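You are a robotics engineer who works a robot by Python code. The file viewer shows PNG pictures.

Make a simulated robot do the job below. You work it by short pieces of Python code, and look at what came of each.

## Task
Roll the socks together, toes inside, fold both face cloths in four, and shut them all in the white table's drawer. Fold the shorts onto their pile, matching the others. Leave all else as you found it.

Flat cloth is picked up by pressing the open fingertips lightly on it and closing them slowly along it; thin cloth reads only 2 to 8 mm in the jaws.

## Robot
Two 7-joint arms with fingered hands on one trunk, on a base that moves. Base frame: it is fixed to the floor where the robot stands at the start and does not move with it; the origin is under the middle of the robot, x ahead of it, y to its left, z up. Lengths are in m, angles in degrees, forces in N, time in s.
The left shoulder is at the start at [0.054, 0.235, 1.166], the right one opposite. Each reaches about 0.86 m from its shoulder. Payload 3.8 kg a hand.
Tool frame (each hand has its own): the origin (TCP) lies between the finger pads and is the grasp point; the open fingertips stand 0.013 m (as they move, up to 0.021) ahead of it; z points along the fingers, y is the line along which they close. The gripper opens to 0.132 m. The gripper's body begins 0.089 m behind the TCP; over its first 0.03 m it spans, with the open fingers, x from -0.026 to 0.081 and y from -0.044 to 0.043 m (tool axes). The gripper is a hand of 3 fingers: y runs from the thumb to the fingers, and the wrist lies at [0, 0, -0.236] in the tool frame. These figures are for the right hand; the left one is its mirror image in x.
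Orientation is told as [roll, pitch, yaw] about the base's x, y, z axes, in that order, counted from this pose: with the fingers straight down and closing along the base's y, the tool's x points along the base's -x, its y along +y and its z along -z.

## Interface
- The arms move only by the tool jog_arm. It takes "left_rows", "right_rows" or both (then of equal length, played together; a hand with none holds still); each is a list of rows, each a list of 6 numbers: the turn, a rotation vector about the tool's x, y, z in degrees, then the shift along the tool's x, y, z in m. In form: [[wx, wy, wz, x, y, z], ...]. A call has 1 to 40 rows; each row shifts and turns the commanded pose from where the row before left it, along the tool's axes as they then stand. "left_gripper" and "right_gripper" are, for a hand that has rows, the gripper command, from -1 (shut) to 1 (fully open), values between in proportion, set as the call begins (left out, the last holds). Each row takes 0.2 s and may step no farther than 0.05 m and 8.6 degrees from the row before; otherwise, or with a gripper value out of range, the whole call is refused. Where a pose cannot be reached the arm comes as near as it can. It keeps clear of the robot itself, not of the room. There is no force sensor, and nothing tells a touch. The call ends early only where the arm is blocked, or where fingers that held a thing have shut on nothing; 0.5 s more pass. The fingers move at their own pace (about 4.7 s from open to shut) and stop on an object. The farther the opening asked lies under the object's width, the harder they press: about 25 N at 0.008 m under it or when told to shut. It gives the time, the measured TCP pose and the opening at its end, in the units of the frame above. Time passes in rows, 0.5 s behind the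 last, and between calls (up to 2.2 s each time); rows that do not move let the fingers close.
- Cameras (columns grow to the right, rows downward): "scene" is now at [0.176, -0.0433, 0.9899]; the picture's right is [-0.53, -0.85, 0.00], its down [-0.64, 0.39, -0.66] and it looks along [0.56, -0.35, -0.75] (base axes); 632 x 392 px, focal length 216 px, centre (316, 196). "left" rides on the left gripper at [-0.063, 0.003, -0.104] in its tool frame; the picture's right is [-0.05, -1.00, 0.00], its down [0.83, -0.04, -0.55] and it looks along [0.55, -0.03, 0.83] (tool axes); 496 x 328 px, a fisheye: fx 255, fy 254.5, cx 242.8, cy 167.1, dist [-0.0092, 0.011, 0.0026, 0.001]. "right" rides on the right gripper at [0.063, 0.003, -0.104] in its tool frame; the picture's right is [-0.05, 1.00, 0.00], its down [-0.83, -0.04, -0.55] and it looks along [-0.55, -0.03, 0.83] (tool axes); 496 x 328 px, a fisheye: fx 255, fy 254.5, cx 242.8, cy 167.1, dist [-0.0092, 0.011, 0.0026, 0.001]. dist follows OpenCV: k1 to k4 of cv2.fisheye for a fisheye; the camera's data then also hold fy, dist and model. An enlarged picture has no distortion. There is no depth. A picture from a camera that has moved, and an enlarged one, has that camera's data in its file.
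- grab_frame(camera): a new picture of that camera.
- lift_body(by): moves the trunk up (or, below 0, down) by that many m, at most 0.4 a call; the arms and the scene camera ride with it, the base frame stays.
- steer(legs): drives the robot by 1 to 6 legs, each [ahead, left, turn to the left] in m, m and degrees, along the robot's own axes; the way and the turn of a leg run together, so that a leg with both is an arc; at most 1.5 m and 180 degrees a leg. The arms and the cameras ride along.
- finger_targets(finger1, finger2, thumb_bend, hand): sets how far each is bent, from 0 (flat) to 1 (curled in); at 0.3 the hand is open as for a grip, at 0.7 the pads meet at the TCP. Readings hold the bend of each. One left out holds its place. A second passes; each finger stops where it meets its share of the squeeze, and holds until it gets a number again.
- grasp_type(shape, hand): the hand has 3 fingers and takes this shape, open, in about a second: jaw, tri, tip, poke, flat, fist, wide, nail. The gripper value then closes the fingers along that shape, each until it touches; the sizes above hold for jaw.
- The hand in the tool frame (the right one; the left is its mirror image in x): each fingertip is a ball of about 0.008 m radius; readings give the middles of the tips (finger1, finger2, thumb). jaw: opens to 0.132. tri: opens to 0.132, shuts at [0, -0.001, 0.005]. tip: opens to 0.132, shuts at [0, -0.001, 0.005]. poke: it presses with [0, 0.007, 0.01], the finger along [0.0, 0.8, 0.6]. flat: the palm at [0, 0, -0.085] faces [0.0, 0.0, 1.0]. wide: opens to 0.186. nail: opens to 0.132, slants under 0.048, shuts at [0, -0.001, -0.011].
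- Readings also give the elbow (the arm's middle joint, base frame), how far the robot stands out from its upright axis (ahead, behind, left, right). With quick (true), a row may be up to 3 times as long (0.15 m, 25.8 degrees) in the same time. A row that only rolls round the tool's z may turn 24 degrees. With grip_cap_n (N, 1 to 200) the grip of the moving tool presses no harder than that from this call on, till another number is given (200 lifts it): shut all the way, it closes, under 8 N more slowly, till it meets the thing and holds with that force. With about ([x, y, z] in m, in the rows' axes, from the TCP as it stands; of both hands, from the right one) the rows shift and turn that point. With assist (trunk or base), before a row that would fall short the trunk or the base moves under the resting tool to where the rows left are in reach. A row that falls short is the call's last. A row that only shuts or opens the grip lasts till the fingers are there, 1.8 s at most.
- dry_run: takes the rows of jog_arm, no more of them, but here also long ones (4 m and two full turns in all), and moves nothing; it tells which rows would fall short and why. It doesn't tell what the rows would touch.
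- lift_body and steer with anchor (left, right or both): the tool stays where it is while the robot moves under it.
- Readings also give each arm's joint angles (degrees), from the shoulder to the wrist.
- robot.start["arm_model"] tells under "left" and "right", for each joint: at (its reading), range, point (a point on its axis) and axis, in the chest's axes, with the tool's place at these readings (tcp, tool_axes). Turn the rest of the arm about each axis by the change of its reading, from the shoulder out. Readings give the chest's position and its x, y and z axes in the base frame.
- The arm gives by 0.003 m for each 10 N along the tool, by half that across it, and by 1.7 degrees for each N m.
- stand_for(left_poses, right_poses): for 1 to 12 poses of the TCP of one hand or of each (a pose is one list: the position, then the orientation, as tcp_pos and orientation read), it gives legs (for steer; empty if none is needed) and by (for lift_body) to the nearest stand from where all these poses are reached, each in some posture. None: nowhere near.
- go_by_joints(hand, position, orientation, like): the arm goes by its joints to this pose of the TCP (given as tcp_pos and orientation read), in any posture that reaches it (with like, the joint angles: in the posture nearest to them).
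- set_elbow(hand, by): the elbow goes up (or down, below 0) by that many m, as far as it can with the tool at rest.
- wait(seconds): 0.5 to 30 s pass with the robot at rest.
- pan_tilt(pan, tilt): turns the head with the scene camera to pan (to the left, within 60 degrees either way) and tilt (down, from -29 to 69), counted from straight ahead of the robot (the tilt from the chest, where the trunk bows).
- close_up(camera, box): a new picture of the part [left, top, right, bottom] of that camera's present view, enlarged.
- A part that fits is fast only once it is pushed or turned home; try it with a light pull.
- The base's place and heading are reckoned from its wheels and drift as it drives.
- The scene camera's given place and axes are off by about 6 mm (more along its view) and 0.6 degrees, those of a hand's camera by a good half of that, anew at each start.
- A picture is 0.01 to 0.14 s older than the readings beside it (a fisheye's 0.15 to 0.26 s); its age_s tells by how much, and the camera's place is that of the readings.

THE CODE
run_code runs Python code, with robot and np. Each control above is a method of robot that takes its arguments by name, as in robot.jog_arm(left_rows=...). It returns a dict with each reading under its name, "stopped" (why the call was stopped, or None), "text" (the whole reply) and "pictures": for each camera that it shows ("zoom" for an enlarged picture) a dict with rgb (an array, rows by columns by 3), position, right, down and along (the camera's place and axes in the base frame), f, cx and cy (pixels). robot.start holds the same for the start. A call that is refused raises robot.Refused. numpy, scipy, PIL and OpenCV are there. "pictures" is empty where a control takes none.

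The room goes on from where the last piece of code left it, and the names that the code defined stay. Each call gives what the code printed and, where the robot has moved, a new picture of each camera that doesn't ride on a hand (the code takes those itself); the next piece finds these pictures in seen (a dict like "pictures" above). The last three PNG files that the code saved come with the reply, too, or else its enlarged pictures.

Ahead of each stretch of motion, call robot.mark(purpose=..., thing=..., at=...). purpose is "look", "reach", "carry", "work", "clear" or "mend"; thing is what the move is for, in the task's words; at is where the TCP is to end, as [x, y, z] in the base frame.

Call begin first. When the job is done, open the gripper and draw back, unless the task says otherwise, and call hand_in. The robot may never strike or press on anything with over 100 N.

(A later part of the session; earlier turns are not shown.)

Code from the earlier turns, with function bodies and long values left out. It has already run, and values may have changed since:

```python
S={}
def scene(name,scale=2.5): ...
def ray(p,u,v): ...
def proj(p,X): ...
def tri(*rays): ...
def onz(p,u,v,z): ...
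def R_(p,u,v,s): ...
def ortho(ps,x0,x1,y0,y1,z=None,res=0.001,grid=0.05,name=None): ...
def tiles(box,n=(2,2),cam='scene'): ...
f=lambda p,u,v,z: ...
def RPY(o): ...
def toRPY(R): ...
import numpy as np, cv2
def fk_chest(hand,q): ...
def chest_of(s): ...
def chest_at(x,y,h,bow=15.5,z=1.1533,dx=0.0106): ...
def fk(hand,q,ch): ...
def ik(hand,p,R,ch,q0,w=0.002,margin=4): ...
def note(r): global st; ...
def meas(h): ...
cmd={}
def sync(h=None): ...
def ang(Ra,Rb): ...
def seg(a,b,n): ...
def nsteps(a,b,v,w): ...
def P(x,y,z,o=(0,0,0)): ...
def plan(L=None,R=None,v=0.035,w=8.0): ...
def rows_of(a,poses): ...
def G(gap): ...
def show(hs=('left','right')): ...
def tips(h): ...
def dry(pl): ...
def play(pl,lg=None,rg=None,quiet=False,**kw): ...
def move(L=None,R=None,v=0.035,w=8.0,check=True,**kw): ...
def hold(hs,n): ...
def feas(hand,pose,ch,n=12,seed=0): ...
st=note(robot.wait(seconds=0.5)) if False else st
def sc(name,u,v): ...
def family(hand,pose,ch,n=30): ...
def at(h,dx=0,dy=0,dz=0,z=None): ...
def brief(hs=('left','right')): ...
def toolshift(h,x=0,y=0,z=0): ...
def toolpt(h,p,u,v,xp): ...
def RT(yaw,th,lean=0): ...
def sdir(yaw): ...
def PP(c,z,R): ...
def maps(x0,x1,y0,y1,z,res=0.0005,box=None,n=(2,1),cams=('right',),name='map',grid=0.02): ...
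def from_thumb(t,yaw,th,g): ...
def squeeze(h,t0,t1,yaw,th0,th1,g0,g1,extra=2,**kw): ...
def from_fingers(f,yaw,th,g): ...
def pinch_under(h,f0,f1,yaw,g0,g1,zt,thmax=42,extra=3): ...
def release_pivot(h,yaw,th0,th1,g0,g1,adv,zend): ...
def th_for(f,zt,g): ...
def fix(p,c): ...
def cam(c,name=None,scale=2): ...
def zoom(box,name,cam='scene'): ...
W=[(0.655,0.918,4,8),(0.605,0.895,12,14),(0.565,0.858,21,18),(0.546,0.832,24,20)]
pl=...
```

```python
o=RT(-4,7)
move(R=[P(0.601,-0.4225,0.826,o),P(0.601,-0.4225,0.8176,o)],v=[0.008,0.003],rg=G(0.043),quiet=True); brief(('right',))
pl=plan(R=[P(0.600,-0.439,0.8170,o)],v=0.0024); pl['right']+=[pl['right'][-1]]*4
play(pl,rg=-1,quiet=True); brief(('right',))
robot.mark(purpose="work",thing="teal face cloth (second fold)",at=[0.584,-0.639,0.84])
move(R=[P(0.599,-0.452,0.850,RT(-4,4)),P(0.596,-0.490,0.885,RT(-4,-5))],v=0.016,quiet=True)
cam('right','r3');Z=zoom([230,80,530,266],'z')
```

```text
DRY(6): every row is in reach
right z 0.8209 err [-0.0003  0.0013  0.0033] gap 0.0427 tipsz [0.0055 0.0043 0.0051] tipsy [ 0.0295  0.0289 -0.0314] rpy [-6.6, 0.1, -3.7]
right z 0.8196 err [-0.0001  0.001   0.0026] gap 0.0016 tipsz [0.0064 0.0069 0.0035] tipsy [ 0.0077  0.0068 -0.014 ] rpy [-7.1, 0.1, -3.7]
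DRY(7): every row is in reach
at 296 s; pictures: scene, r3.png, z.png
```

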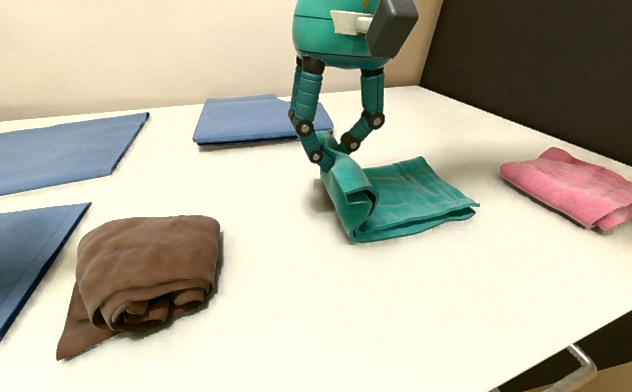

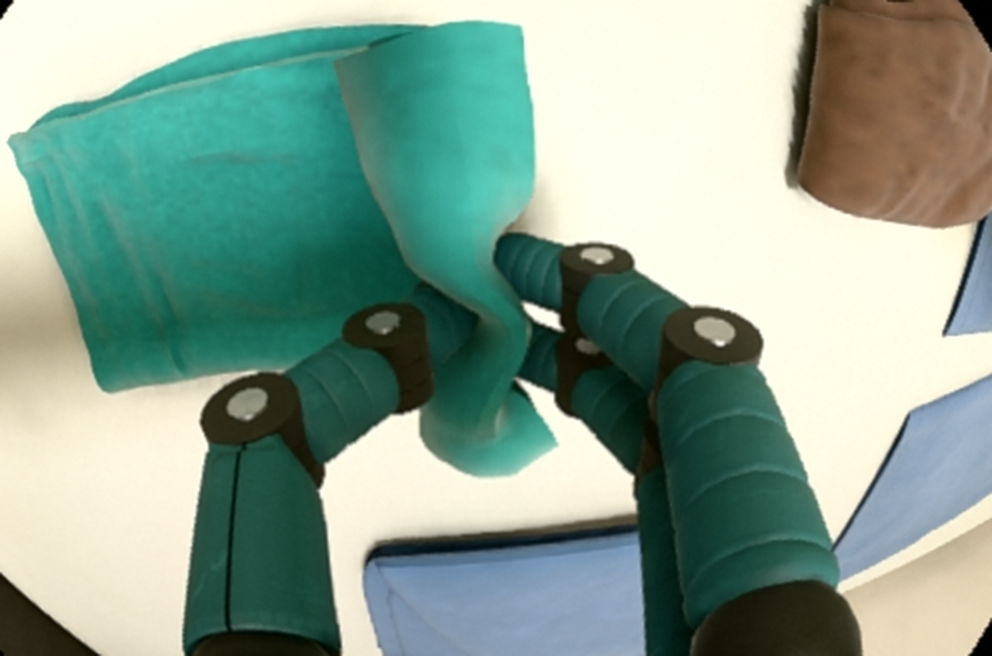

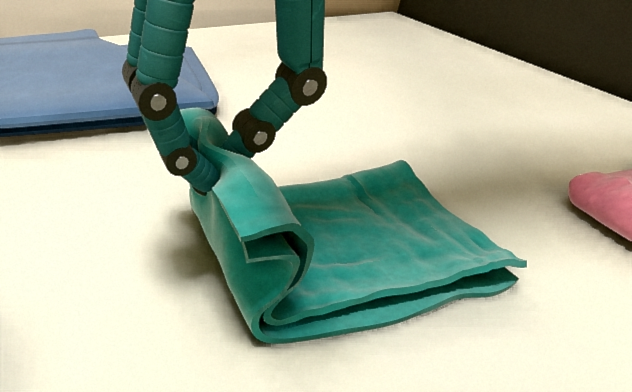

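```python
move(R=[P(0.592,-0.540,0.897,RT(-4,-15)),P(0.588,-0.59,0.885,RT(-4,-28)),P(0.585,-0.626,0.858,RT(-4,-40)),P(0.584,-0.639,0.840,RT(-4,-44))],v=0.016,quiet=True)
robot.mark(purpose="clear",thing="teal face cloth",at=[0.58,-0.66,0.895])
pl=plan(R=[P(0.583,-0.653,0.848,RT(-4,-32)),P(0.581,-0.685,0.853,RT(-4,-15)),P(0.58,-0.66,0.90,RT(-4,0))],v=[0.0024,0.007,0.014],w=6)
dry(pl); play(pl,rg=G(0.05))
cam('right','r3');Z=zoom([330,110,530,234],'z0')
maps(0.46,0.70,-0.74,-0.50,0.818,res=0.0005,cams=('right',))
```

```text
DRY(13): every row is in reach
DRY(16): every row is in reach
right tcp [ 0.5804 -0.6602  0.8999] rpy [0.0, 0.0, -4.0] err [ 0.0004 -0.0002 -0.0001] 0.0 gap 0.0505 bend [0.55, 0.55, 0.55] q [100.9, 89.4, -93.7, 129.0, 92.5, -70.4, -25.9] elb [0.4149, -0.889, 1.2349]
t 303.1 base [0.2101, -0.3764, 0.4] out [0.46, 0.28, 0.51, 0.59] chest [0.2182, -0.376, 1.1521] stopped None
at 303 s; pictures: scene, r3.png, z0.png, map.png
```

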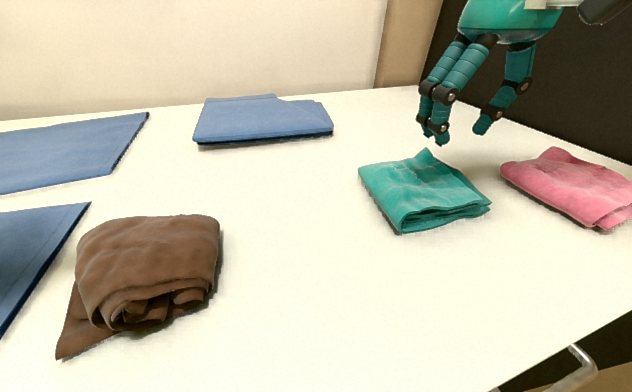

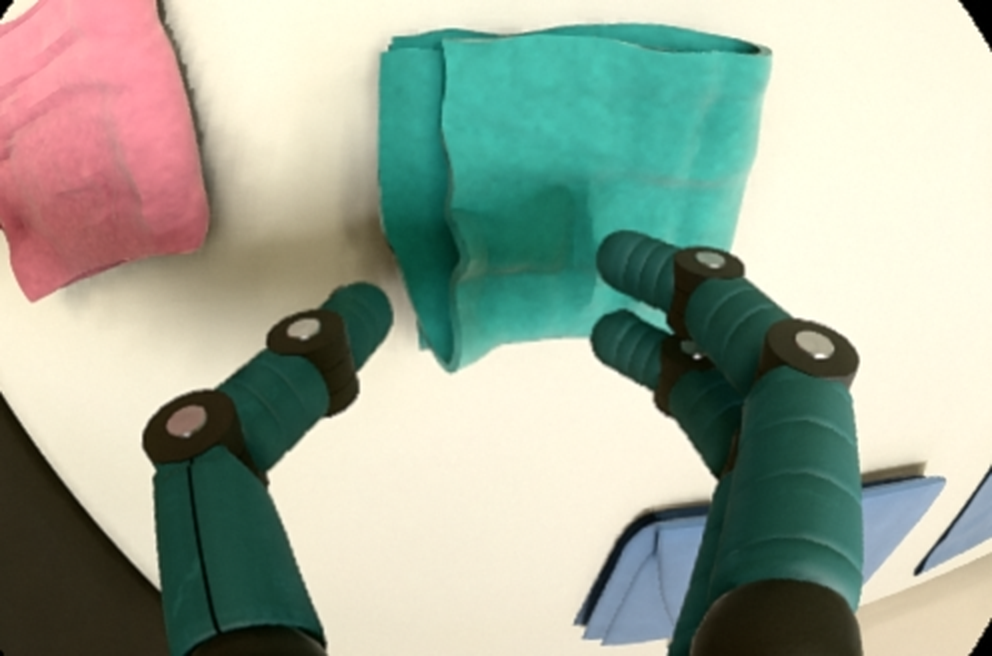

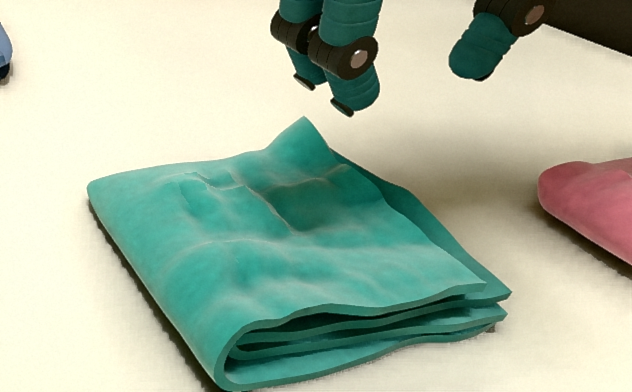

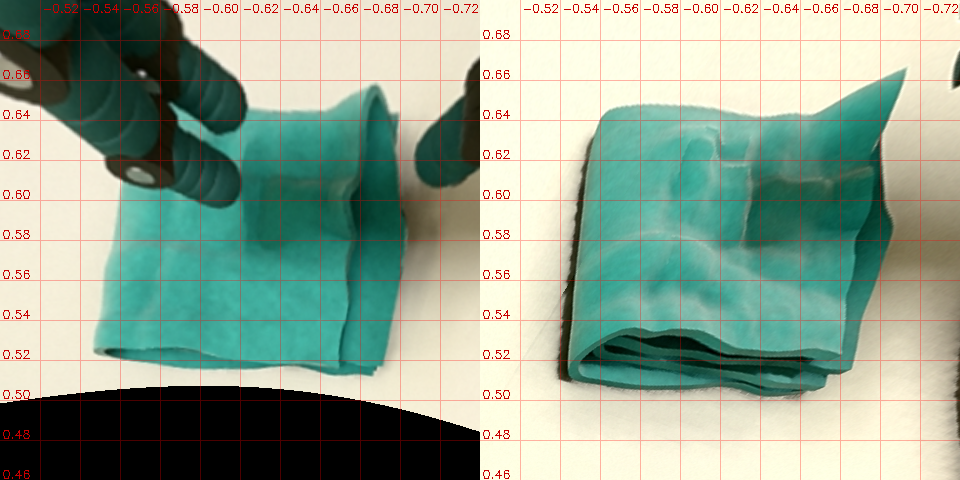

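```python
robot.mark(purpose="reach",thing="drawer handle",at=[0.345,-0.645,0.685])
r=note(robot.steer(legs=[[-0.21,0,0]])); sync(); show()
r=note(robot.pan_tilt(pan=-35,tilt=48))
S['d0']=cam('scene','d0'); cam('right','r3')
```

```text
left tcp [ 0.3726 -0.192   0.9303] rpy [0.1, -0.2, 20.2] err [0. 0. 0.] 0.0 gap 0.0397 bend [0.58, 0.58, 0.58] q [123.8, 71.6, -109.5, 128.7, -80.1, 64.1, 5.4] elb [0.2739, 0.0612, 1.2922]
right tcp [ 0.3713 -0.6619  0.8996] rpy [0.1, 0.1, -4.1] err [0. 0. 0.] 0.0 gap 0.0505 bend [0.55, 0.55, 0.55] q [100.9, 89.5, -93.7, 129.0, 92.6, -70.3, -26.0] elb [0.2052, -0.89, 1.2349]
t 305.2 base [0.0017, -0.3748, 0.0] out [0.46, 0.28, 0.51, 0.59] chest [0.0103, -0.3761, 1.152] stopped None
at 306 s; pictures: scene, d0.png, r3.png
```

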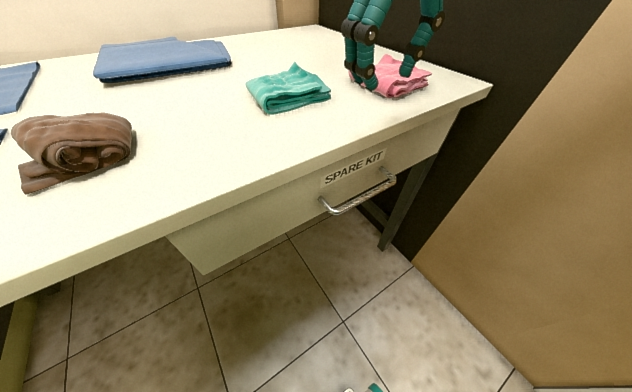

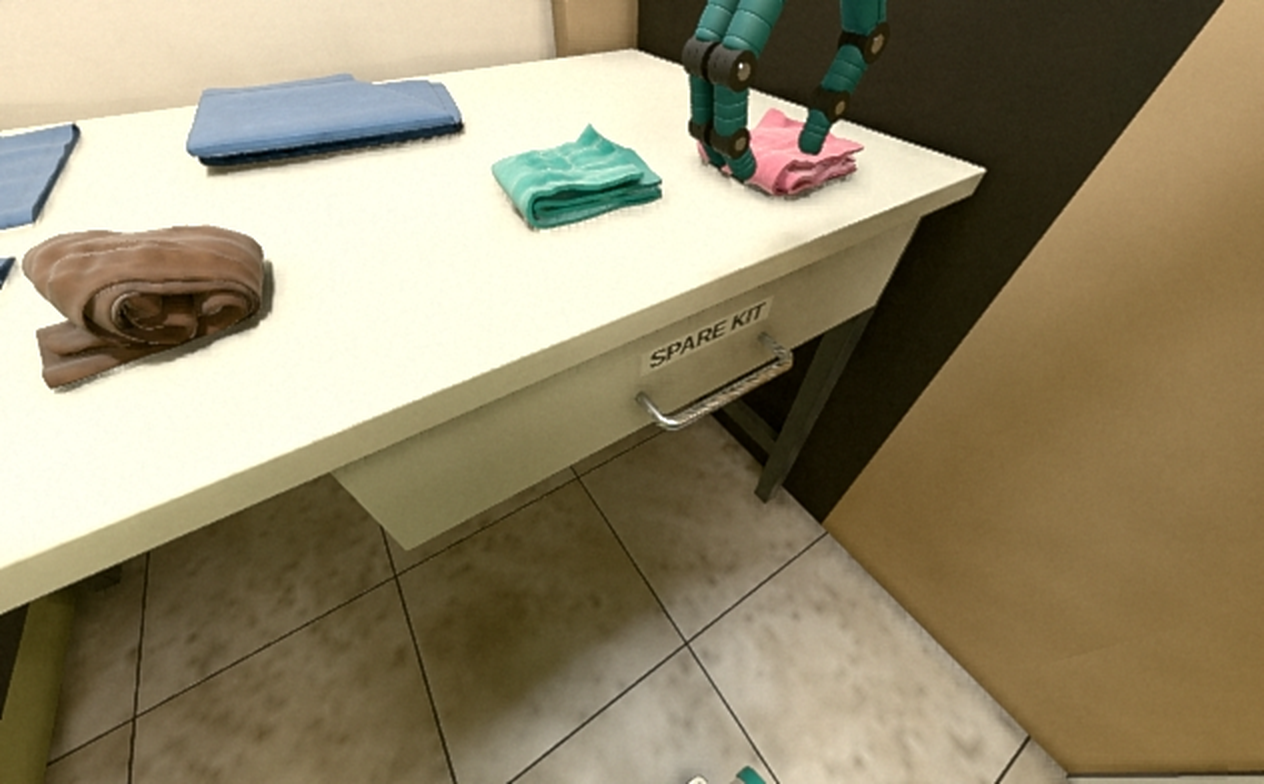

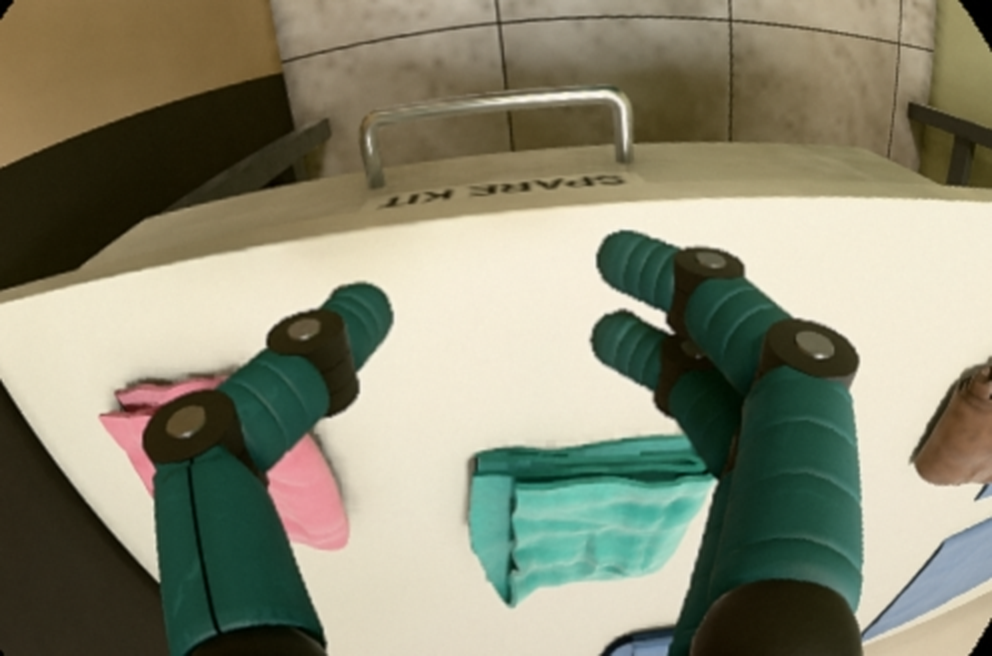

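```python
r3=S['r3'];d0=S['d0']
hL=tri(R_(r3,617,96,2),R_(d0,672,424,2)); hR=tri(R_(r3,369,122,2),R_(d0,787,360,2))
print('bar L',hL,'bar R',hR)
print('post L',tri(R_(r3,625,160,2),R_(d0,641,397,2)),'post R',tri(R_(r3,377,184,2),R_(d0,766,339,2)))
print('front bottom-left',tri(R_(r3,862,147,2),R_(d0,409,549,2)),'bottom-right',tri(R_(r3,145,218,2),R_(d0,876,306,2)))
print('table edge',onz(r3,450,98.5,0.802),onz(r3,100,127,0.802),onz(r3,280,101,0.802))
hc=(hL[0]+hR[0])/2
o=RT(88.4,45)
W=[P(0.29,-0.655,0.86,RT(45,15)),(hc-o[:,2]*0.05,o),(hc+o[:,2]*0.008,o),(hc+o[:,2]*0.008+[-0.24,0.007,0],o)]
dry(plan(R=W))
q=st['right_joint angles']; ch=chest_of(st)
for p,R in plan(R=W)['right'][::3]:
    q,e=ik('right',p,R,ch,q); print(p,q.round(),round(e,3),fk('right',q,ch)[2][3])
```

```text
bar L (array([ 0.3488, -0.5812,  0.6904]), [0.0022, 0.0022]) bar R (array([ 0.3499, -0.7335,  0.6838]), [0.0, 0.0])
post L (array([ 0.3908, -0.5775,  0.6893]), [0.0022, 0.0022]) post R (array([ 0.3884, -0.7381,  0.6839]), [0.0036, 0.0036])
front bottom-left (array([ 0.3934, -0.3507,  0.6453]), [0.0022, 0.0022]) bottom-right (array([ 0.3905, -0.9774,  0.6246]), [0.0013, 0.0013])
table edge [ 0.3824 -0.4503  0.802 ] [ 0.377  -0.8006  0.802 ] [ 0.3784 -0.6327  0.802 ]
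DRY(23): right hand would fall short: row 5, 6, 7, 8, 9, 10, 11, 12, 13, 14, 18, 19, 20, 21, 22, 23 (row 5: joint 4 at its end (1 is at the shoulder); short by 0.005 m and 3.0 degrees; another posture of the arm reaches the last pose; with assist the robot looks for a place from which the rows are in reach)
[ 0.3597 -0.6609  0.8939] [101.  89. -94. 132.  89. -71. -29.] 0.0 [ 0.2058 -0.8897  1.2337]
[ 0.3248 -0.658   0.877 ] [ 137.   76. -143.  140.   78.  -52.  -31.] 0.005 [ 0.2395 -0.8295  1.3199]
[ 0.29  -0.655  0.86 ] [ 133.   68. -143.  140.   74.  -52.  -42.] 0.039 [ 0.2767 -0.796   1.3145]
[ 0.3003 -0.6556  0.801 ] [ 114.   55. -143.  140.   35.  -62.  -24.] 0.05 [ 0.3336 -0.7618  1.233 ]
[ 0.3106 -0.6561  0.7421] [  86.   58. -143.  140.  -13.  -88.  -32.] 0.008 [ 0.3018 -0.8155  1.1078]
[ 0.355  -0.6575  0.6814] [  83.   53. -143.  125.  -17.  -81.  -31.] 0.0 [ 0.3095 -0.7965  1.0809]
[ 0.2521 -0.6545  0.6814] [  68.   52. -143.  132.  -28.  -97.  -35.] 0.0 [ 0.2687 -0.8134  1.0187]
[ 0.1493 -0.6515  0.6814] [  50.   49. -143.  132.  -41. -111.  -40.] 0.0 [ 0.2    -0.8233  0.9528]
at 306 s; pictures: scene
```

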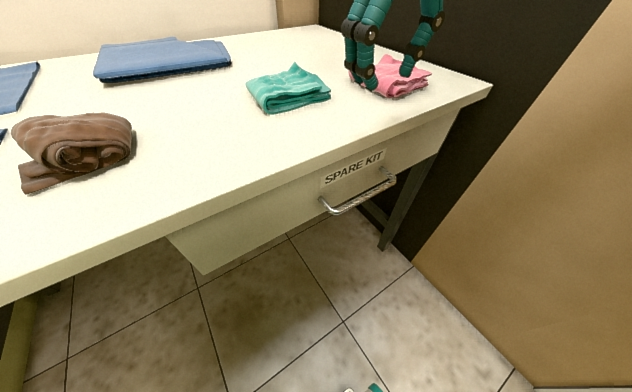

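```python
hc=np.array([0.349,-0.657,0.686])
for th in (45,65):
    o=RT(88.4,th)
    print('theta',th,'grasp'); family('right',(hc+o[:,2]*0.008,o),ch,14)
    print('pulled'); family('right',(hc+o[:,2]*0.008+[-0.23,0.006,0],o),ch,14)
```

```text
theta 45 grasp
[-11. -19.  16. 124.  14. -53. 148.] [-0.08 -0.52  0.86] margin 4.0
[  -7.   42.  -26.  124.  -12.  -52. -125.] [-0.05 -0.83  0.91] margin 20.0
[  -4.   47.  -31.  125.  -14.  -53. -117.] [-0.03 -0.85  0.92] margin 19.0
[   3.   56.  -41.  125.  -17.  -56. -104.] [ 0.01 -0.87  0.95] margin 19.0
[   6.   58.  -45.  125.  -18.  -57. -100.] [ 0.03 -0.88  0.96] margin 19.0
[ 16.  64. -58. 126. -20. -60. -89.] [ 0.07 -0.89  0.98] margin 18.0
[ 30.  69. -76. 126. -21. -65. -76.] [ 0.12 -0.9   1.01] margin 18.0
[ 45.  69. -94. 126. 158.  68. 115.] [ 0.17 -0.89  1.03] margin 6.0
[  72.   61. -129.  125.  -20.  -77.  -43.] [ 0.27 -0.84  1.07] margin 18.0
[  72.   62. -128.  125.  -20.  -77.  -43.] [ 0.27 -0.84  1.07] margin 19.0
[  82.   53. -142.  125.  -18.  -81.  -31.] [ 0.31 -0.8   1.08] margin 5.0
pulled
[  44.   50. -141.  130.  -46. -111.  -43.] [ 0.17 -0.83  0.94] margin 4.0
[  43.   50. -141.  130.  -46. -111.  -43.] [ 0.17 -0.83  0.94] margin 4.0
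[  18.   65. -109.  131.  122.   89.  119.] [ 0.06 -0.9   0.98] margin 13.0
[  19.   64. -110.  131.  -57.  -90.  -60.] [ 0.06 -0.89  0.98] margin 13.0
[ -58.   -6.   -1.  129. -131.   22.  -52.] [-0.27 -0.55  1.02] margin 8.0
[-32.  56. -49. 131. -63. -53. -82.] [-0.14 -0.87  1.02] margin 13.0
[-28.  59. -54. 131. -63. -56. -80.] [-0.12 -0.88  1.02] margin 13.0
[ -55.   17.  -13.  130.  -21.  -14. -150.] [-0.28 -0.67  1.03] margin 11.0
[-43.  45. -34. 130. -61. -38. -93.] [-0.21 -0.81  1.03] margin 14.0
[ -52.   28.  -20.  130.  -48.  -21. -117.] [-0.26 -0.73  1.03] margin 14.0
[ -54.   22.  -16.  130.  -36.  -17. -131.] [-0.27 -0.7   1.03] margin 12.0
theta 65 grasp
[ -20.  -11.   10.  114. -133.   22.  -54.] [-0.13 -0.56  0.87] margin 12.0
[ -18.  -19.   16.  114. -126.   28.  -67.] [-0.11 -0.52  0.87] margin 4.0
[ -20.   11.   -7.  114.  -19.  -14. -151.] [-0.14 -0.67  0.88] margin 21.0
[ -19.   17.  -11.  114.  -36.  -17. -130.] [-0.14 -0.7   0.88] margin 30.0
[ -9.  42. -34. 115. -58. -40. -87.] [-0.06 -0.82  0.91] margin 29.0
[ -5.  48. -42. 115. -58. -47. -81.] [-0.03 -0.85  0.92] margin 29.0
[  5.  56. -56. 115. -57. -57. -73.] [ 0.02 -0.87  0.94] margin 29.0
[ 18.  61. -73. 116. 126.  67. 115.] [ 0.07 -0.88  0.96] margin 28.0
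[ 34.  62. -93. 116. -50. -78. -56.] [ 0.14 -0.88  0.98] margin 28.0
[  46.   61. -108.  116.  -47.  -85.  -50.] [ 0.18 -0.86  0.99] margin 28.0
[  71.   45. -143.  115.  -30. -103.  -27.] [ 0.29 -0.78  1.01] margin 4.0
[  65.   51. -134.  115.  -36.  -99.  -34.] [ 0.26 -0.81  1.01] margin 13.0
pulled
[  24.   51. -124.  114.  -70. -111.  -50.] [ 0.08 -0.85  0.92] margin 4.0
[  24.   51. -124.  114.  -70. -111.  -50.] [ 0.08 -0.85  0.92] margin 4.0
[   6.   58. -101.  115.  100.   94.  125.] [ 0.   -0.88  0.95] margin 21.0
[ -7.  58. -84. 115. -85. -83. -57.] [-0.05 -0.88  0.97] margin 29.0
[-28.  52. -57. 115. -96. -62. -57.] [-0.14 -0.85  0.99] margin 29.0
[ -54.  -19.   11.  113.  -65.   38. -123.] [-0.23 -0.49  0.99] margin 4.0
[ -55.  -12.    5.  113.  -55.   32. -130.] [-0.25 -0.52  1.  ] margin 11.0
[-29.  51. -56. 114. -96. -61. -56.] [-0.15 -0.85  1.  ] margin 30.0
[ -55.   -8.    2.  113.  -48.   29. -135.] [-0.26 -0.54  1.  ] margin 11.0
[ -54.    6.   -8.  113.   -8.   21. -168.] [-0.27 -0.62  1.01] margin 4.0
[ -43.   37.  -34.  114. -112.  -41.  -50.] [-0.22 -0.78  1.01] margin 23.0
at 306 s; pictures: none, as the robot has not moved
```

```python
for th in (45,55):
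  o=RT(88.4,th); g=hc+o[:,2]*0.008
  for W in ([P(0.315,-0.66,0.88,RT(25,0)),P(0.295,-0.66,0.79,RT(65,5)),P(0.295,-0.658,0.735,RT(88,30)),(g-o[:,2]*0.045,o),(g,o),(g+[-0.24,0.007,0],o)],
            [P(0.31,-0.70,0.88,RT(25,0,8)),P(0.29,-0.70,0.79,RT(65,10,12)),P(0.295,-0.67,0.73,RT(88,35,5)),(g-o[:,2]*0.045,o),(g,o),(g+[-0.24,0.007,0],o)]):
    dry(plan(R=W,v=0.03))
```

```text
DRY(28): every row is in reach
DRY(28): every row is in reach
DRY(30): every row is in reach
DRY(29): every row is in reach
at 306 s; pictures: scene
```

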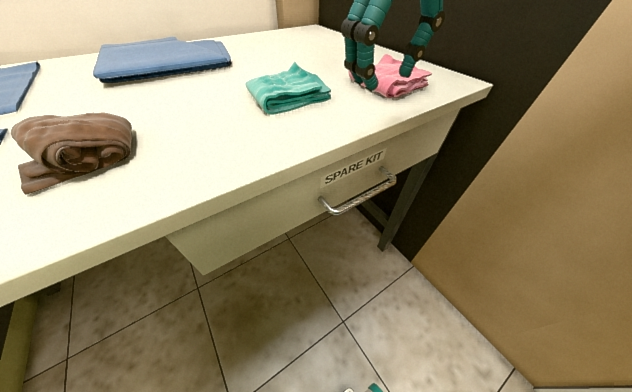

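```python
o=RT(88.4,55); g=hc+o[:,2]*0.006
move(R=[P(0.315,-0.66,0.88,RT(25,0)),P(0.295,-0.66,0.79,RT(65,5)),P(0.295,-0.658,0.735,RT(88,32)),(g-o[:,2]*0.035,o)],v=0.03,rg=G(0.036))
cam('right','r4'); Z=zoom([220,130,420,254],'z')
```

```text
DRY(18): every row is in reach
right tcp [ 0.3245 -0.6563  0.7026] rpy [-55.0, 0.0, 88.2] err [-0.0008  0.     -0.    ] 0.2 gap 0.0346 bend [0.59, 0.59, 0.59] q [-22.4, 24.2, -14.3, 126.7, -19.2, -34.2, -140.5] elb [-0.147, -0.7411, 0.9021]
t 312.3 base [0.0014, -0.3748, 0.0] out [0.46, 0.28, 0.51, 0.43] chest [0.0097, -0.376, 1.1521] stopped None
at 312 s; pictures: scene, r4.png, z.png
```

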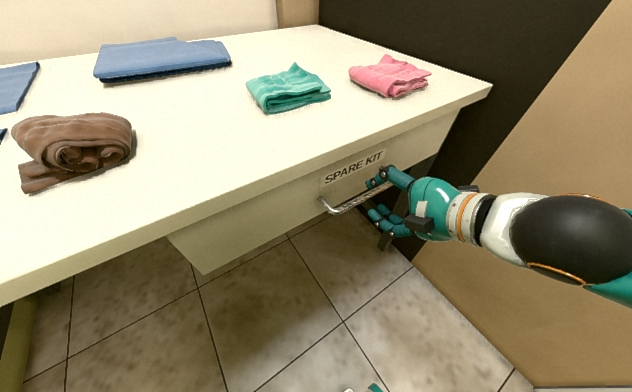

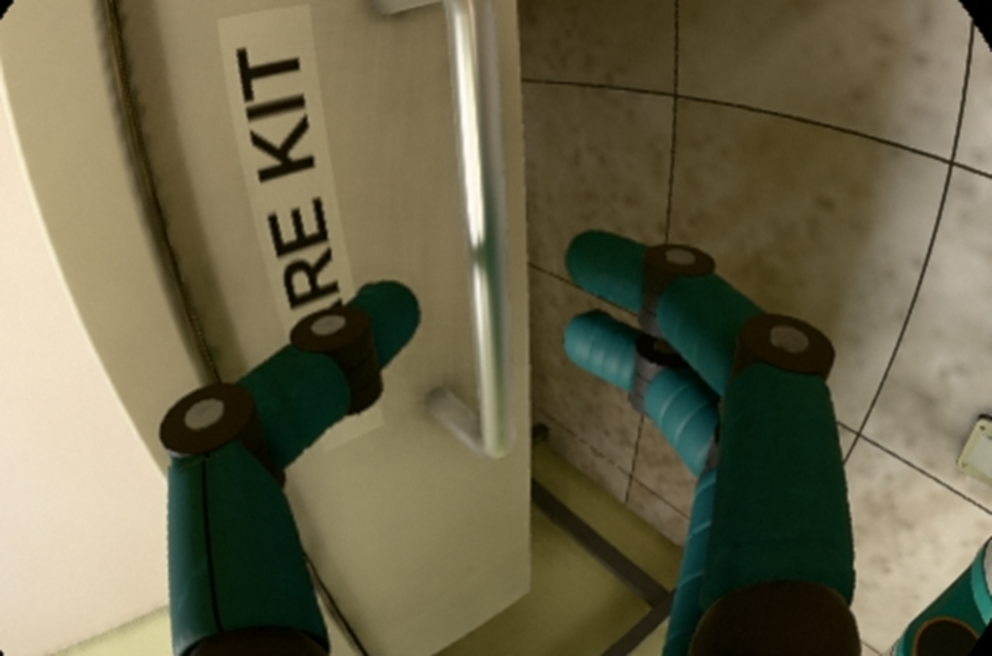

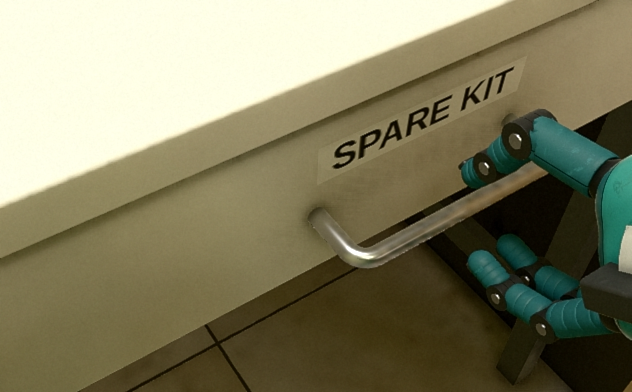

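```python
print(tri(R_(S['r4'],495,445,2),R_(r3,617,96,2)))
move(R=[(g,o)],v=0.012,quiet=True)
play(hold(['right'],6),rg=-1); 
robot.mark(purpose="work",thing="drawer (pull open)",at=list(g+[-0.23,0.006,0]))
dd=np.array([-1,0.012,0])
move(R=[(g+dd*0.04,o)],v=0.006)
Z=zoom([120,110,520,358],'z')
```

```text
(array([ 0.3523, -0.5798,  0.686 ]), [0.0013, 0.0013])
DRY(3): every row is in reach
right tcp [ 0.3574 -0.657   0.6823] rpy [-55.0, -0.1, 88.2] err [ 0.0035  0.0001 -0.0003] 0.2 gap 0.0 bend [0.73, 0.73, 0.72] q [-16.0, 24.0, -14.6, 120.4, -18.4, -34.1, -139.8] elb [-0.114, -0.7421, 0.8831]
t 315.7 base [0.0015, -0.3748, 0.0] out [0.46, 0.28, 0.51, 0.43] chest [0.0106, -0.3765, 1.1519] stopped None
DRY(7): every row is in reach
right tcp [ 0.3179 -0.6567  0.6819] rpy [-55.1, 0.0, 88.3] err [ 0.004  -0.     -0.0007] 0.1 gap 0.0 bend [0.73, 0.73, 0.72] q [-23.2, 22.2, -14.1, 122.7, -21.4, -29.5, -140.0] elb [-0.1521, -0.73, 0.9019]
t 317.6 base [0.0015, -0.3748, 0.0] out [0.46, 0.28, 0.51, 0.42] chest [0.0103, -0.3765, 1.1523] stopped None
at 318 s; pictures: scene, z.png
```

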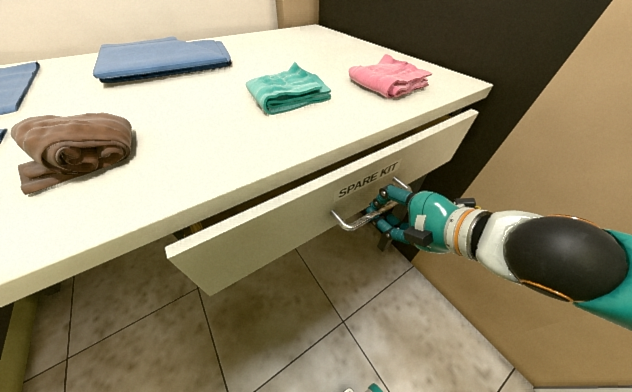

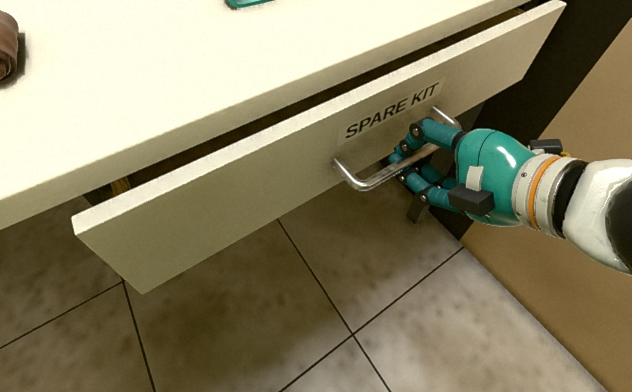

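```python
move(R=[(g+dd*0.17,o)],v=0.013)
e=meas('right')[0]-cmd['right'][0]
if e[0]<0.007 and abs(e[1])<0.003:
    move(R=[(g+dd*0.225,o)],v=0.008)
S['d1']=cam('scene','d1')
```

```text
DRY(11): every row is in reach
right tcp [ 0.1874 -0.6549  0.6812] rpy [-55.1, 0.0, 88.4] err [ 0.0035  0.0002 -0.0014] 0.1 gap 0.0 bend [0.73, 0.73, 0.72] q [-46.5, 14.2, -11.6, 124.3, -34.3, -8.3, -136.7] elb [-0.2529, -0.6672, 0.985]
t 320.2 base [0.0014, -0.3748, 0.0] out [0.46, 0.32, 0.51, 0.36] chest [0.0103, -0.3767, 1.1522] stopped None
DRY(7): every row is in reach
right tcp [ 0.1327 -0.6547  0.6811] rpy [-55.1, 0.0, 88.4] err [ 0.0038 -0.0003 -0.0015] 0.1 gap 0.0 bend [0.73, 0.73, 0.72] q [-55.4, 8.2, -8.5, 122.0, -37.7, 4.1, -137.4] elb [-0.278, -0.6251, 1.022]
t 322.1 base [0.0015, -0.3748, 0.0] out [0.46, 0.34, 0.51, 0.36] chest [0.0103, -0.3769, 1.1522] stopped None
at 322 s; pictures: scene, d1.png
```

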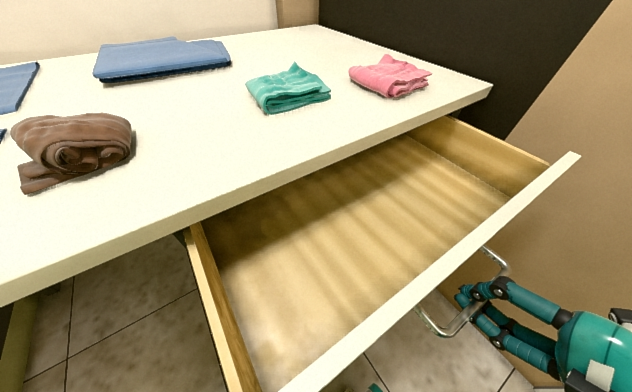

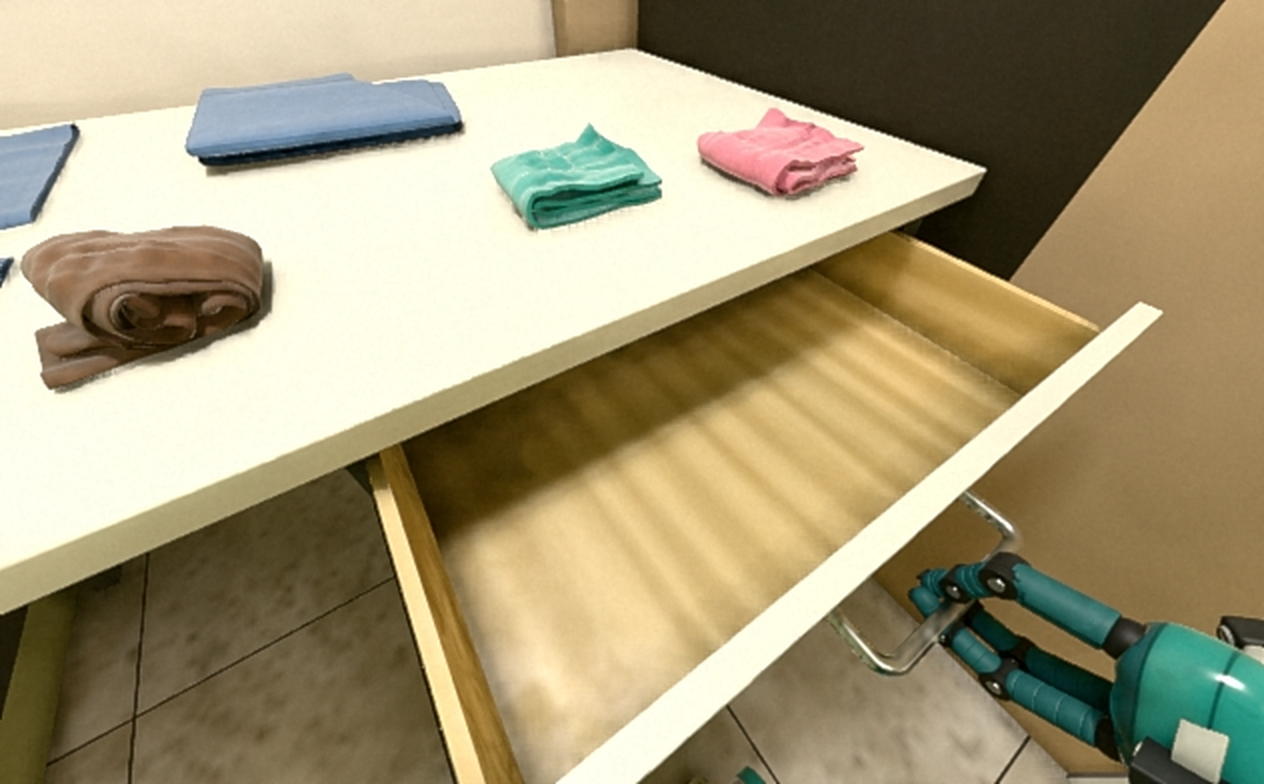

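```python
robot.mark(purpose="clear",thing="drawer handle",at=[0.10,-0.66,0.705])
p1=meas('right')[0].copy()
pl=plan(R=[(p1,o)],v=0.01); pl['right']*=7
play(pl,rg=G(0.04),quiet=True)
move(R=[(p1-o[:,2]*0.035,o)],v=0.012,quiet=True)
robot.mark(purpose="reach",thing="folded pink face cloth",at=[0.50,-0.80,0.87])
W=[P(0.105,-0.72,0.77,RT(80,55)),P(0.17,-0.80,0.835,RT(65,48)),P(0.33,-0.83,0.87,RT(35,25)),P(0.47,-0.81,0.89,RT(5,22))]
dry(plan(R=W,v=0.03))
W2=[P(0.105,-0.74,0.77,RT(85,55)),P(0.19,-0.83,0.835,RT(80,50)),P(0.36,-0.85,0.865,RT(60,30)),P(0.47,-0.81,0.89,RT(5,22))]
dry(plan(R=W2,v=0.03))
```

```text
DRY(3): every row is in reach
DRY(20): right hand would fall short: row 3, 4, 7, 8, 9, 10, 11, 12, 13, 14, 15, 16, 17, 18, 19, 20 (row 3: joint 1 at its end (1 is at the shoulder); short by 0.011 m and 1.0 degrees; another posture of the arm reaches the last pose; with assist the robot looks for a place from which the rows are in reach)
DRY(22): right hand would fall short: row 10, 11, 12, 13, 14, 15, 16, 17, 18, 19, 20, 21, 22 (row 10: joint 4 at its end (1 is at the shoulder); short by 0.026 m and 4.0 degrees; another posture of the arm reaches the last pose; with assist the robot looks for a place from which the rows are in reach)
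at 325 s; pictures: scene
```

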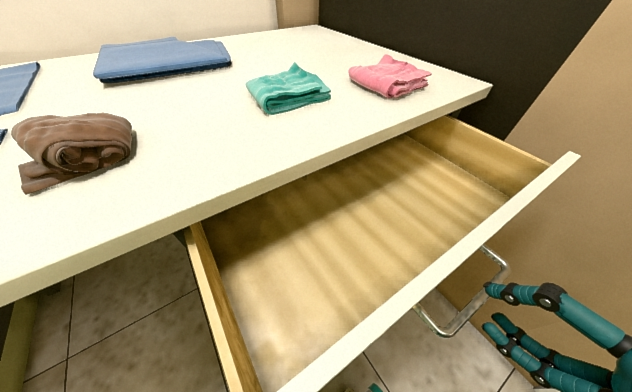

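```python
cands={
'a':[P(0.11,-0.70,0.78,RT(88,75)),P(0.19,-0.76,0.84,RT(85,80)),P(0.36,-0.80,0.875,RT(80,68)),P(0.47,-0.81,0.89,RT(55,38)),P(0.49,-0.80,0.885,RT(5,22))],
'b':[P(0.11,-0.74,0.78,RT(88,70)),P(0.20,-0.82,0.835,RT(85,70)),P(0.38,-0.84,0.87,RT(80,52)),P(0.47,-0.82,0.89,RT(50,25)),P(0.49,-0.80,0.885,RT(5,22))],
'c':[P(0.11,-0.74,0.78,RT(88,70)),P(0.20,-0.84,0.835,RT(90,68)),P(0.36,-0.86,0.865,RT(90,45)),P(0.46,-0.84,0.885,RT(55,10)),P(0.49,-0.80,0.885,RT(5,22))]}
for k,W in cands.items():
    print(k,end=' '); dry(plan(R=W,v=0.03))
```

```text
a DRY(26): every row is in reach
b DRY(28): every row is in reach
c DRY(29): every row is in reach
at 325 s; pictures: scene
```

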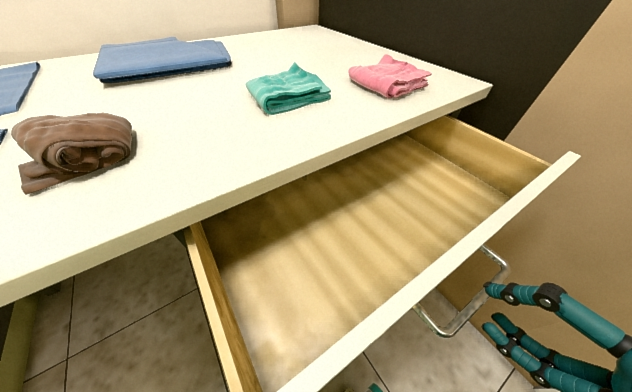

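```python
W=[P(0.098,-0.70,0.785,RT(88,75)),P(0.19,-0.76,0.848,RT(85,80)),P(0.36,-0.80,0.882,RT(80,68)),P(0.46,-0.81,0.895,RT(55,38)),P(0.49,-0.805,0.885,RT(5,22))]
move(R=W,v=0.03,rg=G(0.05))
cam('right','r3'); Z=zoom([330,35,450,110],'z')
maps(0.38,0.64,-0.98,-0.72,0.815,res=0.0005,cams=('right',))
```

```text
DRY(27): every row is in reach
right tcp [ 0.4882 -0.8052  0.8854] rpy [-22.2, 0.2, 5.0] err [-0.0018 -0.0002  0.0004] 0.3 gap 0.05 bend [0.55, 0.55, 0.55] q [51.4, 61.2, -23.3, 99.2, 48.8, -115.3, -67.2] elb [0.2279, -0.86, 1.0358]
t 330.6 base [0.0015, -0.3748, 0.0] out [0.53, 0.28, 0.51, 0.56] chest [0.0101, -0.3761, 1.1515] stopped None
at 331 s; pictures: scene, r3.png, z.png, map.png
```

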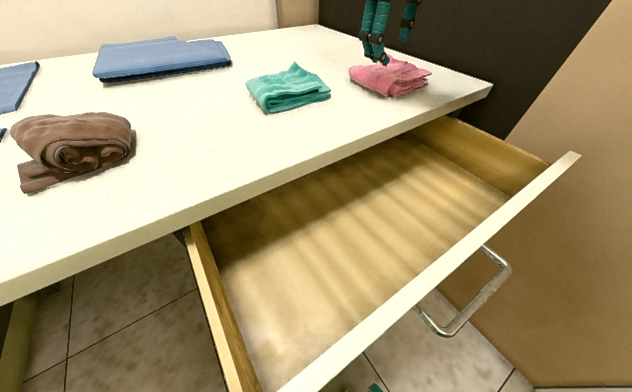

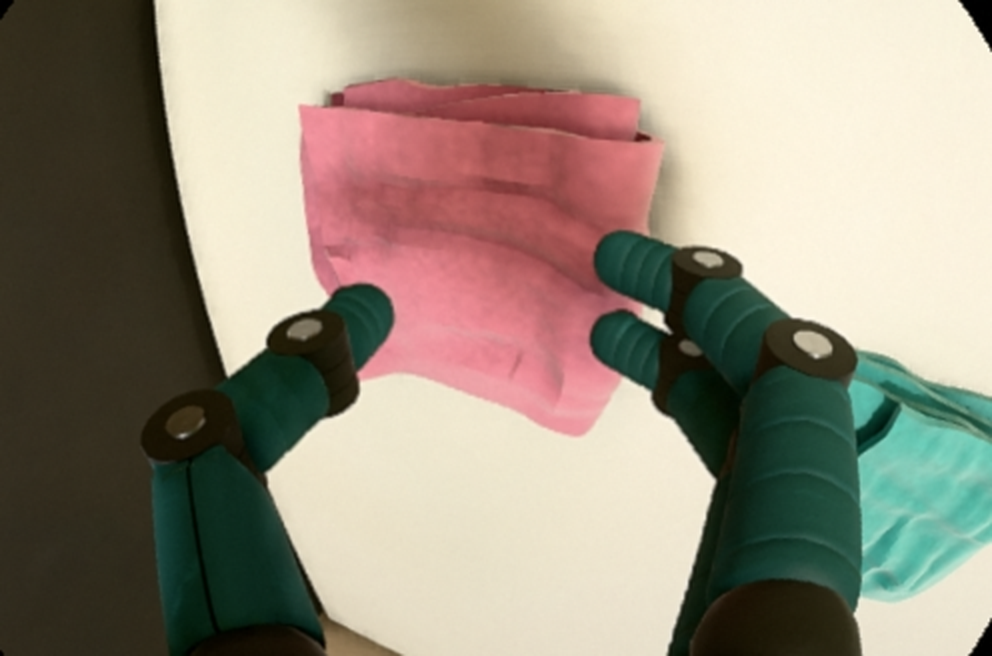

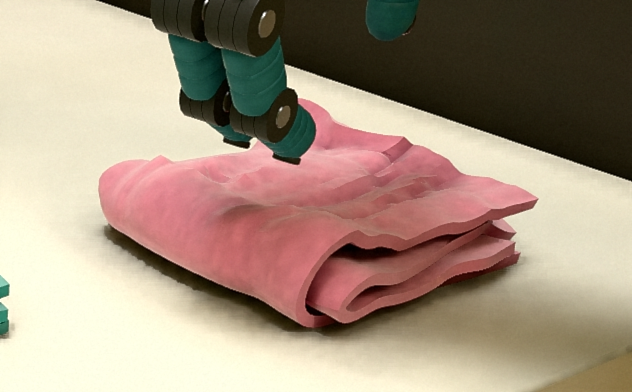

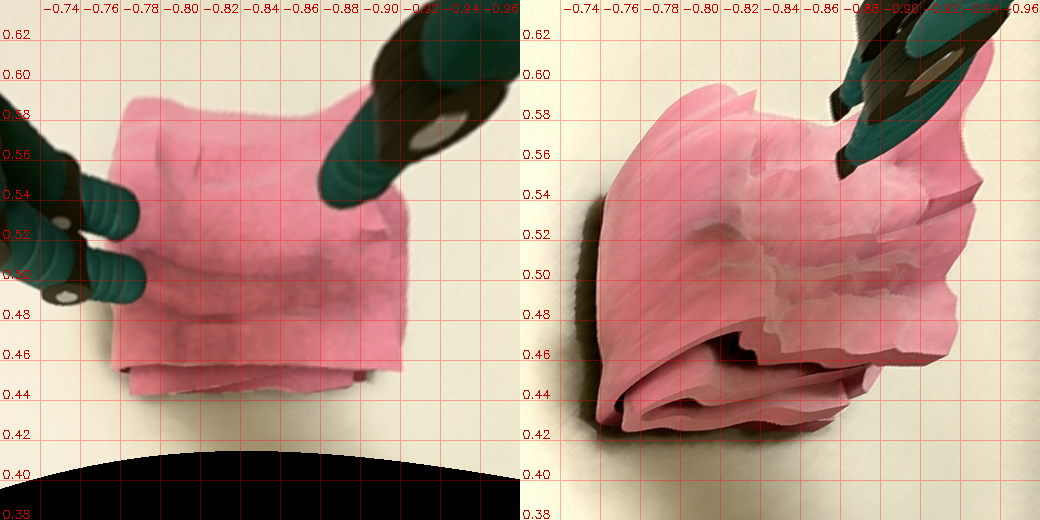

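```python
def pinch_under_f(h,t0,t1,yaw,g0,g1,zf,thmax=42,extra=3,**kw):
    n=int(np.ceil(abs(g0-g1)/0.0056)); ps=[]
    for k in range(1,n+1):
        s=k/n; g=g0+(g1-g0)*s; t=t0+(t1-t0)*s
        th=min(thmax,np.degrees(np.arcsin(np.clip((t[2]-zf)/(g+0.017),0,1))))
        ps.append(from_thumb(t,yaw,th,g))
    out=[];a=cmd[h]
    for b in ps:
        k=nsteps(a,b,0.04,8.4); out+=seg(a,b,k); a=b
    out+=[out[-1]]*extra
    pl={h:out}
    if not dry(pl): raise RuntimeError('reach')
    play(pl,**{h[0]+'g':G(g1)},**kw)
t0=np.array([0.516,-0.818,0.833]); t1=np.array([0.516,-0.816,0.8255]); g=0.046
A=from_thumb(t0,0,19.5,g); B=from_thumb(t1,0,42,0)
ok=dry(plan(R=[PP(A[0],0.86,A[1]),A,B],v=0.01))
```

```text
DRY(12): every row is in reach
at 331 s; pictures: scene
```

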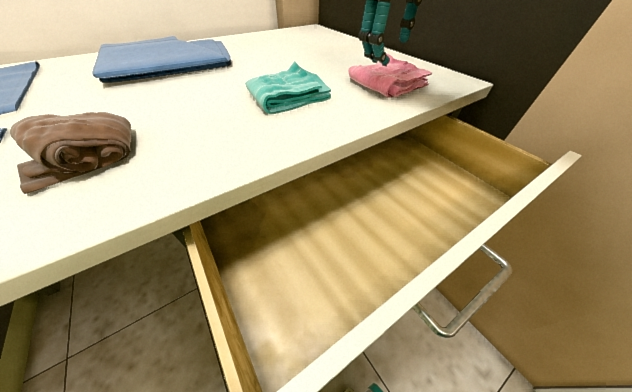

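```python
move(R=[PP(A[0],0.86,A[1]),A],v=0.012,rg=G(g),quiet=True); print(tips('right')); brief(('right',))
pinch_under_f('right',t0,t1,0,g,0.0,0.8115,grip_cap_n=12); print(tips('right'))
robot.mark(purpose="carry",thing="folded pink face cloth",at=[0.28,-0.79,0.70])
move(R=[P(0.516,-0.80,0.87,RT(0,45))],v=0.012)
cam('right','r3'); Z=zoom([310,20,450,107],'z')
```

```text
DRY(7): every row is in reach
[[ 0.5033 -0.7603  0.8124]
 [ 0.5264 -0.76    0.8126]
 [ 0.5153 -0.8189  0.8343]]
right z 0.8276 err [-0.0012 -0.0002  0.0007] gap 0.0459 tipsz [0.0051 0.0048 0.0043] tipsy [ 0.0307  0.031  -0.0318] rpy [-19.8, -0.2, -0.1]
DRY(12): every row is in reach
right tcp [ 0.5142 -0.8074  0.8238] rpy [-42.1, 0.1, -0.2] err [-0.0018 -0.0004  0.0003] 0.2 gap 0.0 bend [0.71, 0.71, 0.67] q [61.7, 55.0, -50.6, 87.1, 35.8, -112.2, -54.7] elb [0.2722, -0.82, 1.033]
t 335.2 base [0.0015, -0.3748, 0.0] out [0.56, 0.28, 0.51, 0.52] chest [0.01, -0.3761, 1.1516] stopped None
[[ 0.502  -0.8081  0.8156]
 [ 0.5263 -0.8078  0.8147]
 [ 0.5139 -0.8235  0.8309]]
DRY(4): every row is in reach
right tcp [ 0.5146 -0.8005  0.8706] rpy [-45.2, 0.0, -0.2] err [-0.0014 -0.0005  0.0006] 0.3 gap 0.0003 bend [0.71, 0.71, 0.67] q [70.6, 59.0, -59.7, 90.6, 43.3, -115.2, -50.2] elb [0.2869, -0.8229, 1.0771]
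t 336.6 base [0.0015, -0.3748, 0.0] out [0.57, 0.28, 0.51, 0.52] chest [0.0097, -0.3761, 1.1523] stopped None
at 337 s; pictures: scene, r3.png, z.png
```

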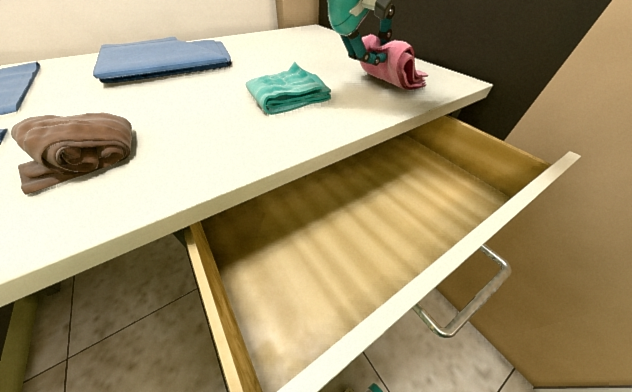

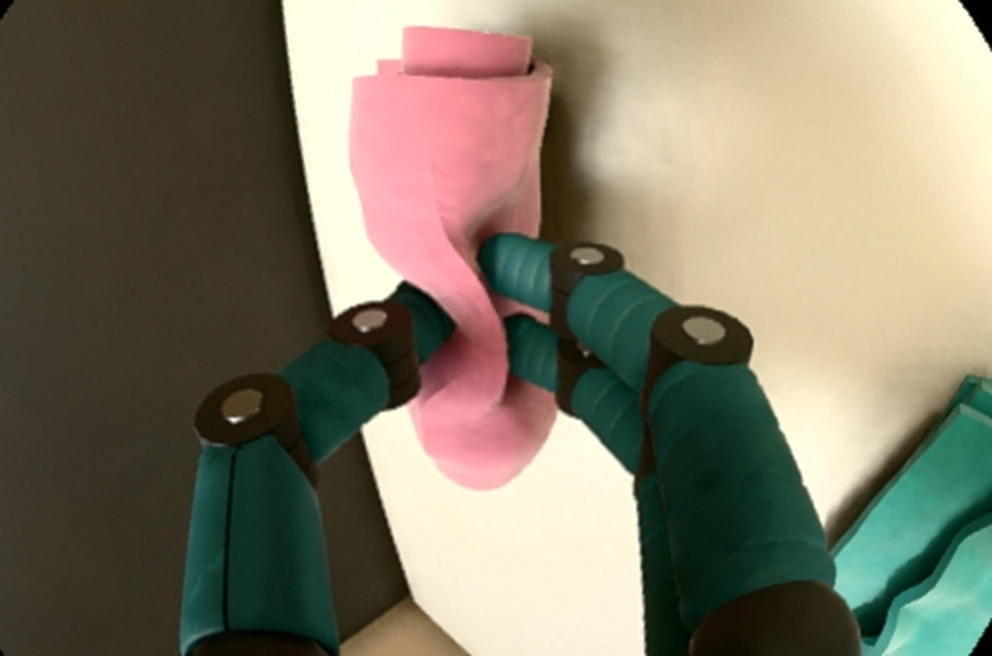

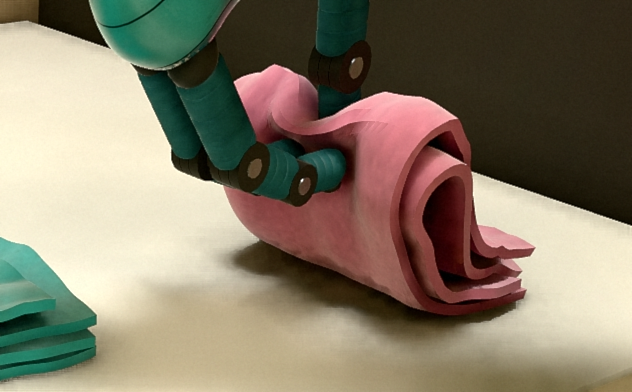

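```python
cam('left','l3'); S['d1']=cam('scene','d1')
```

```text
at 337 s; pictures: l3.png, d1.png
```

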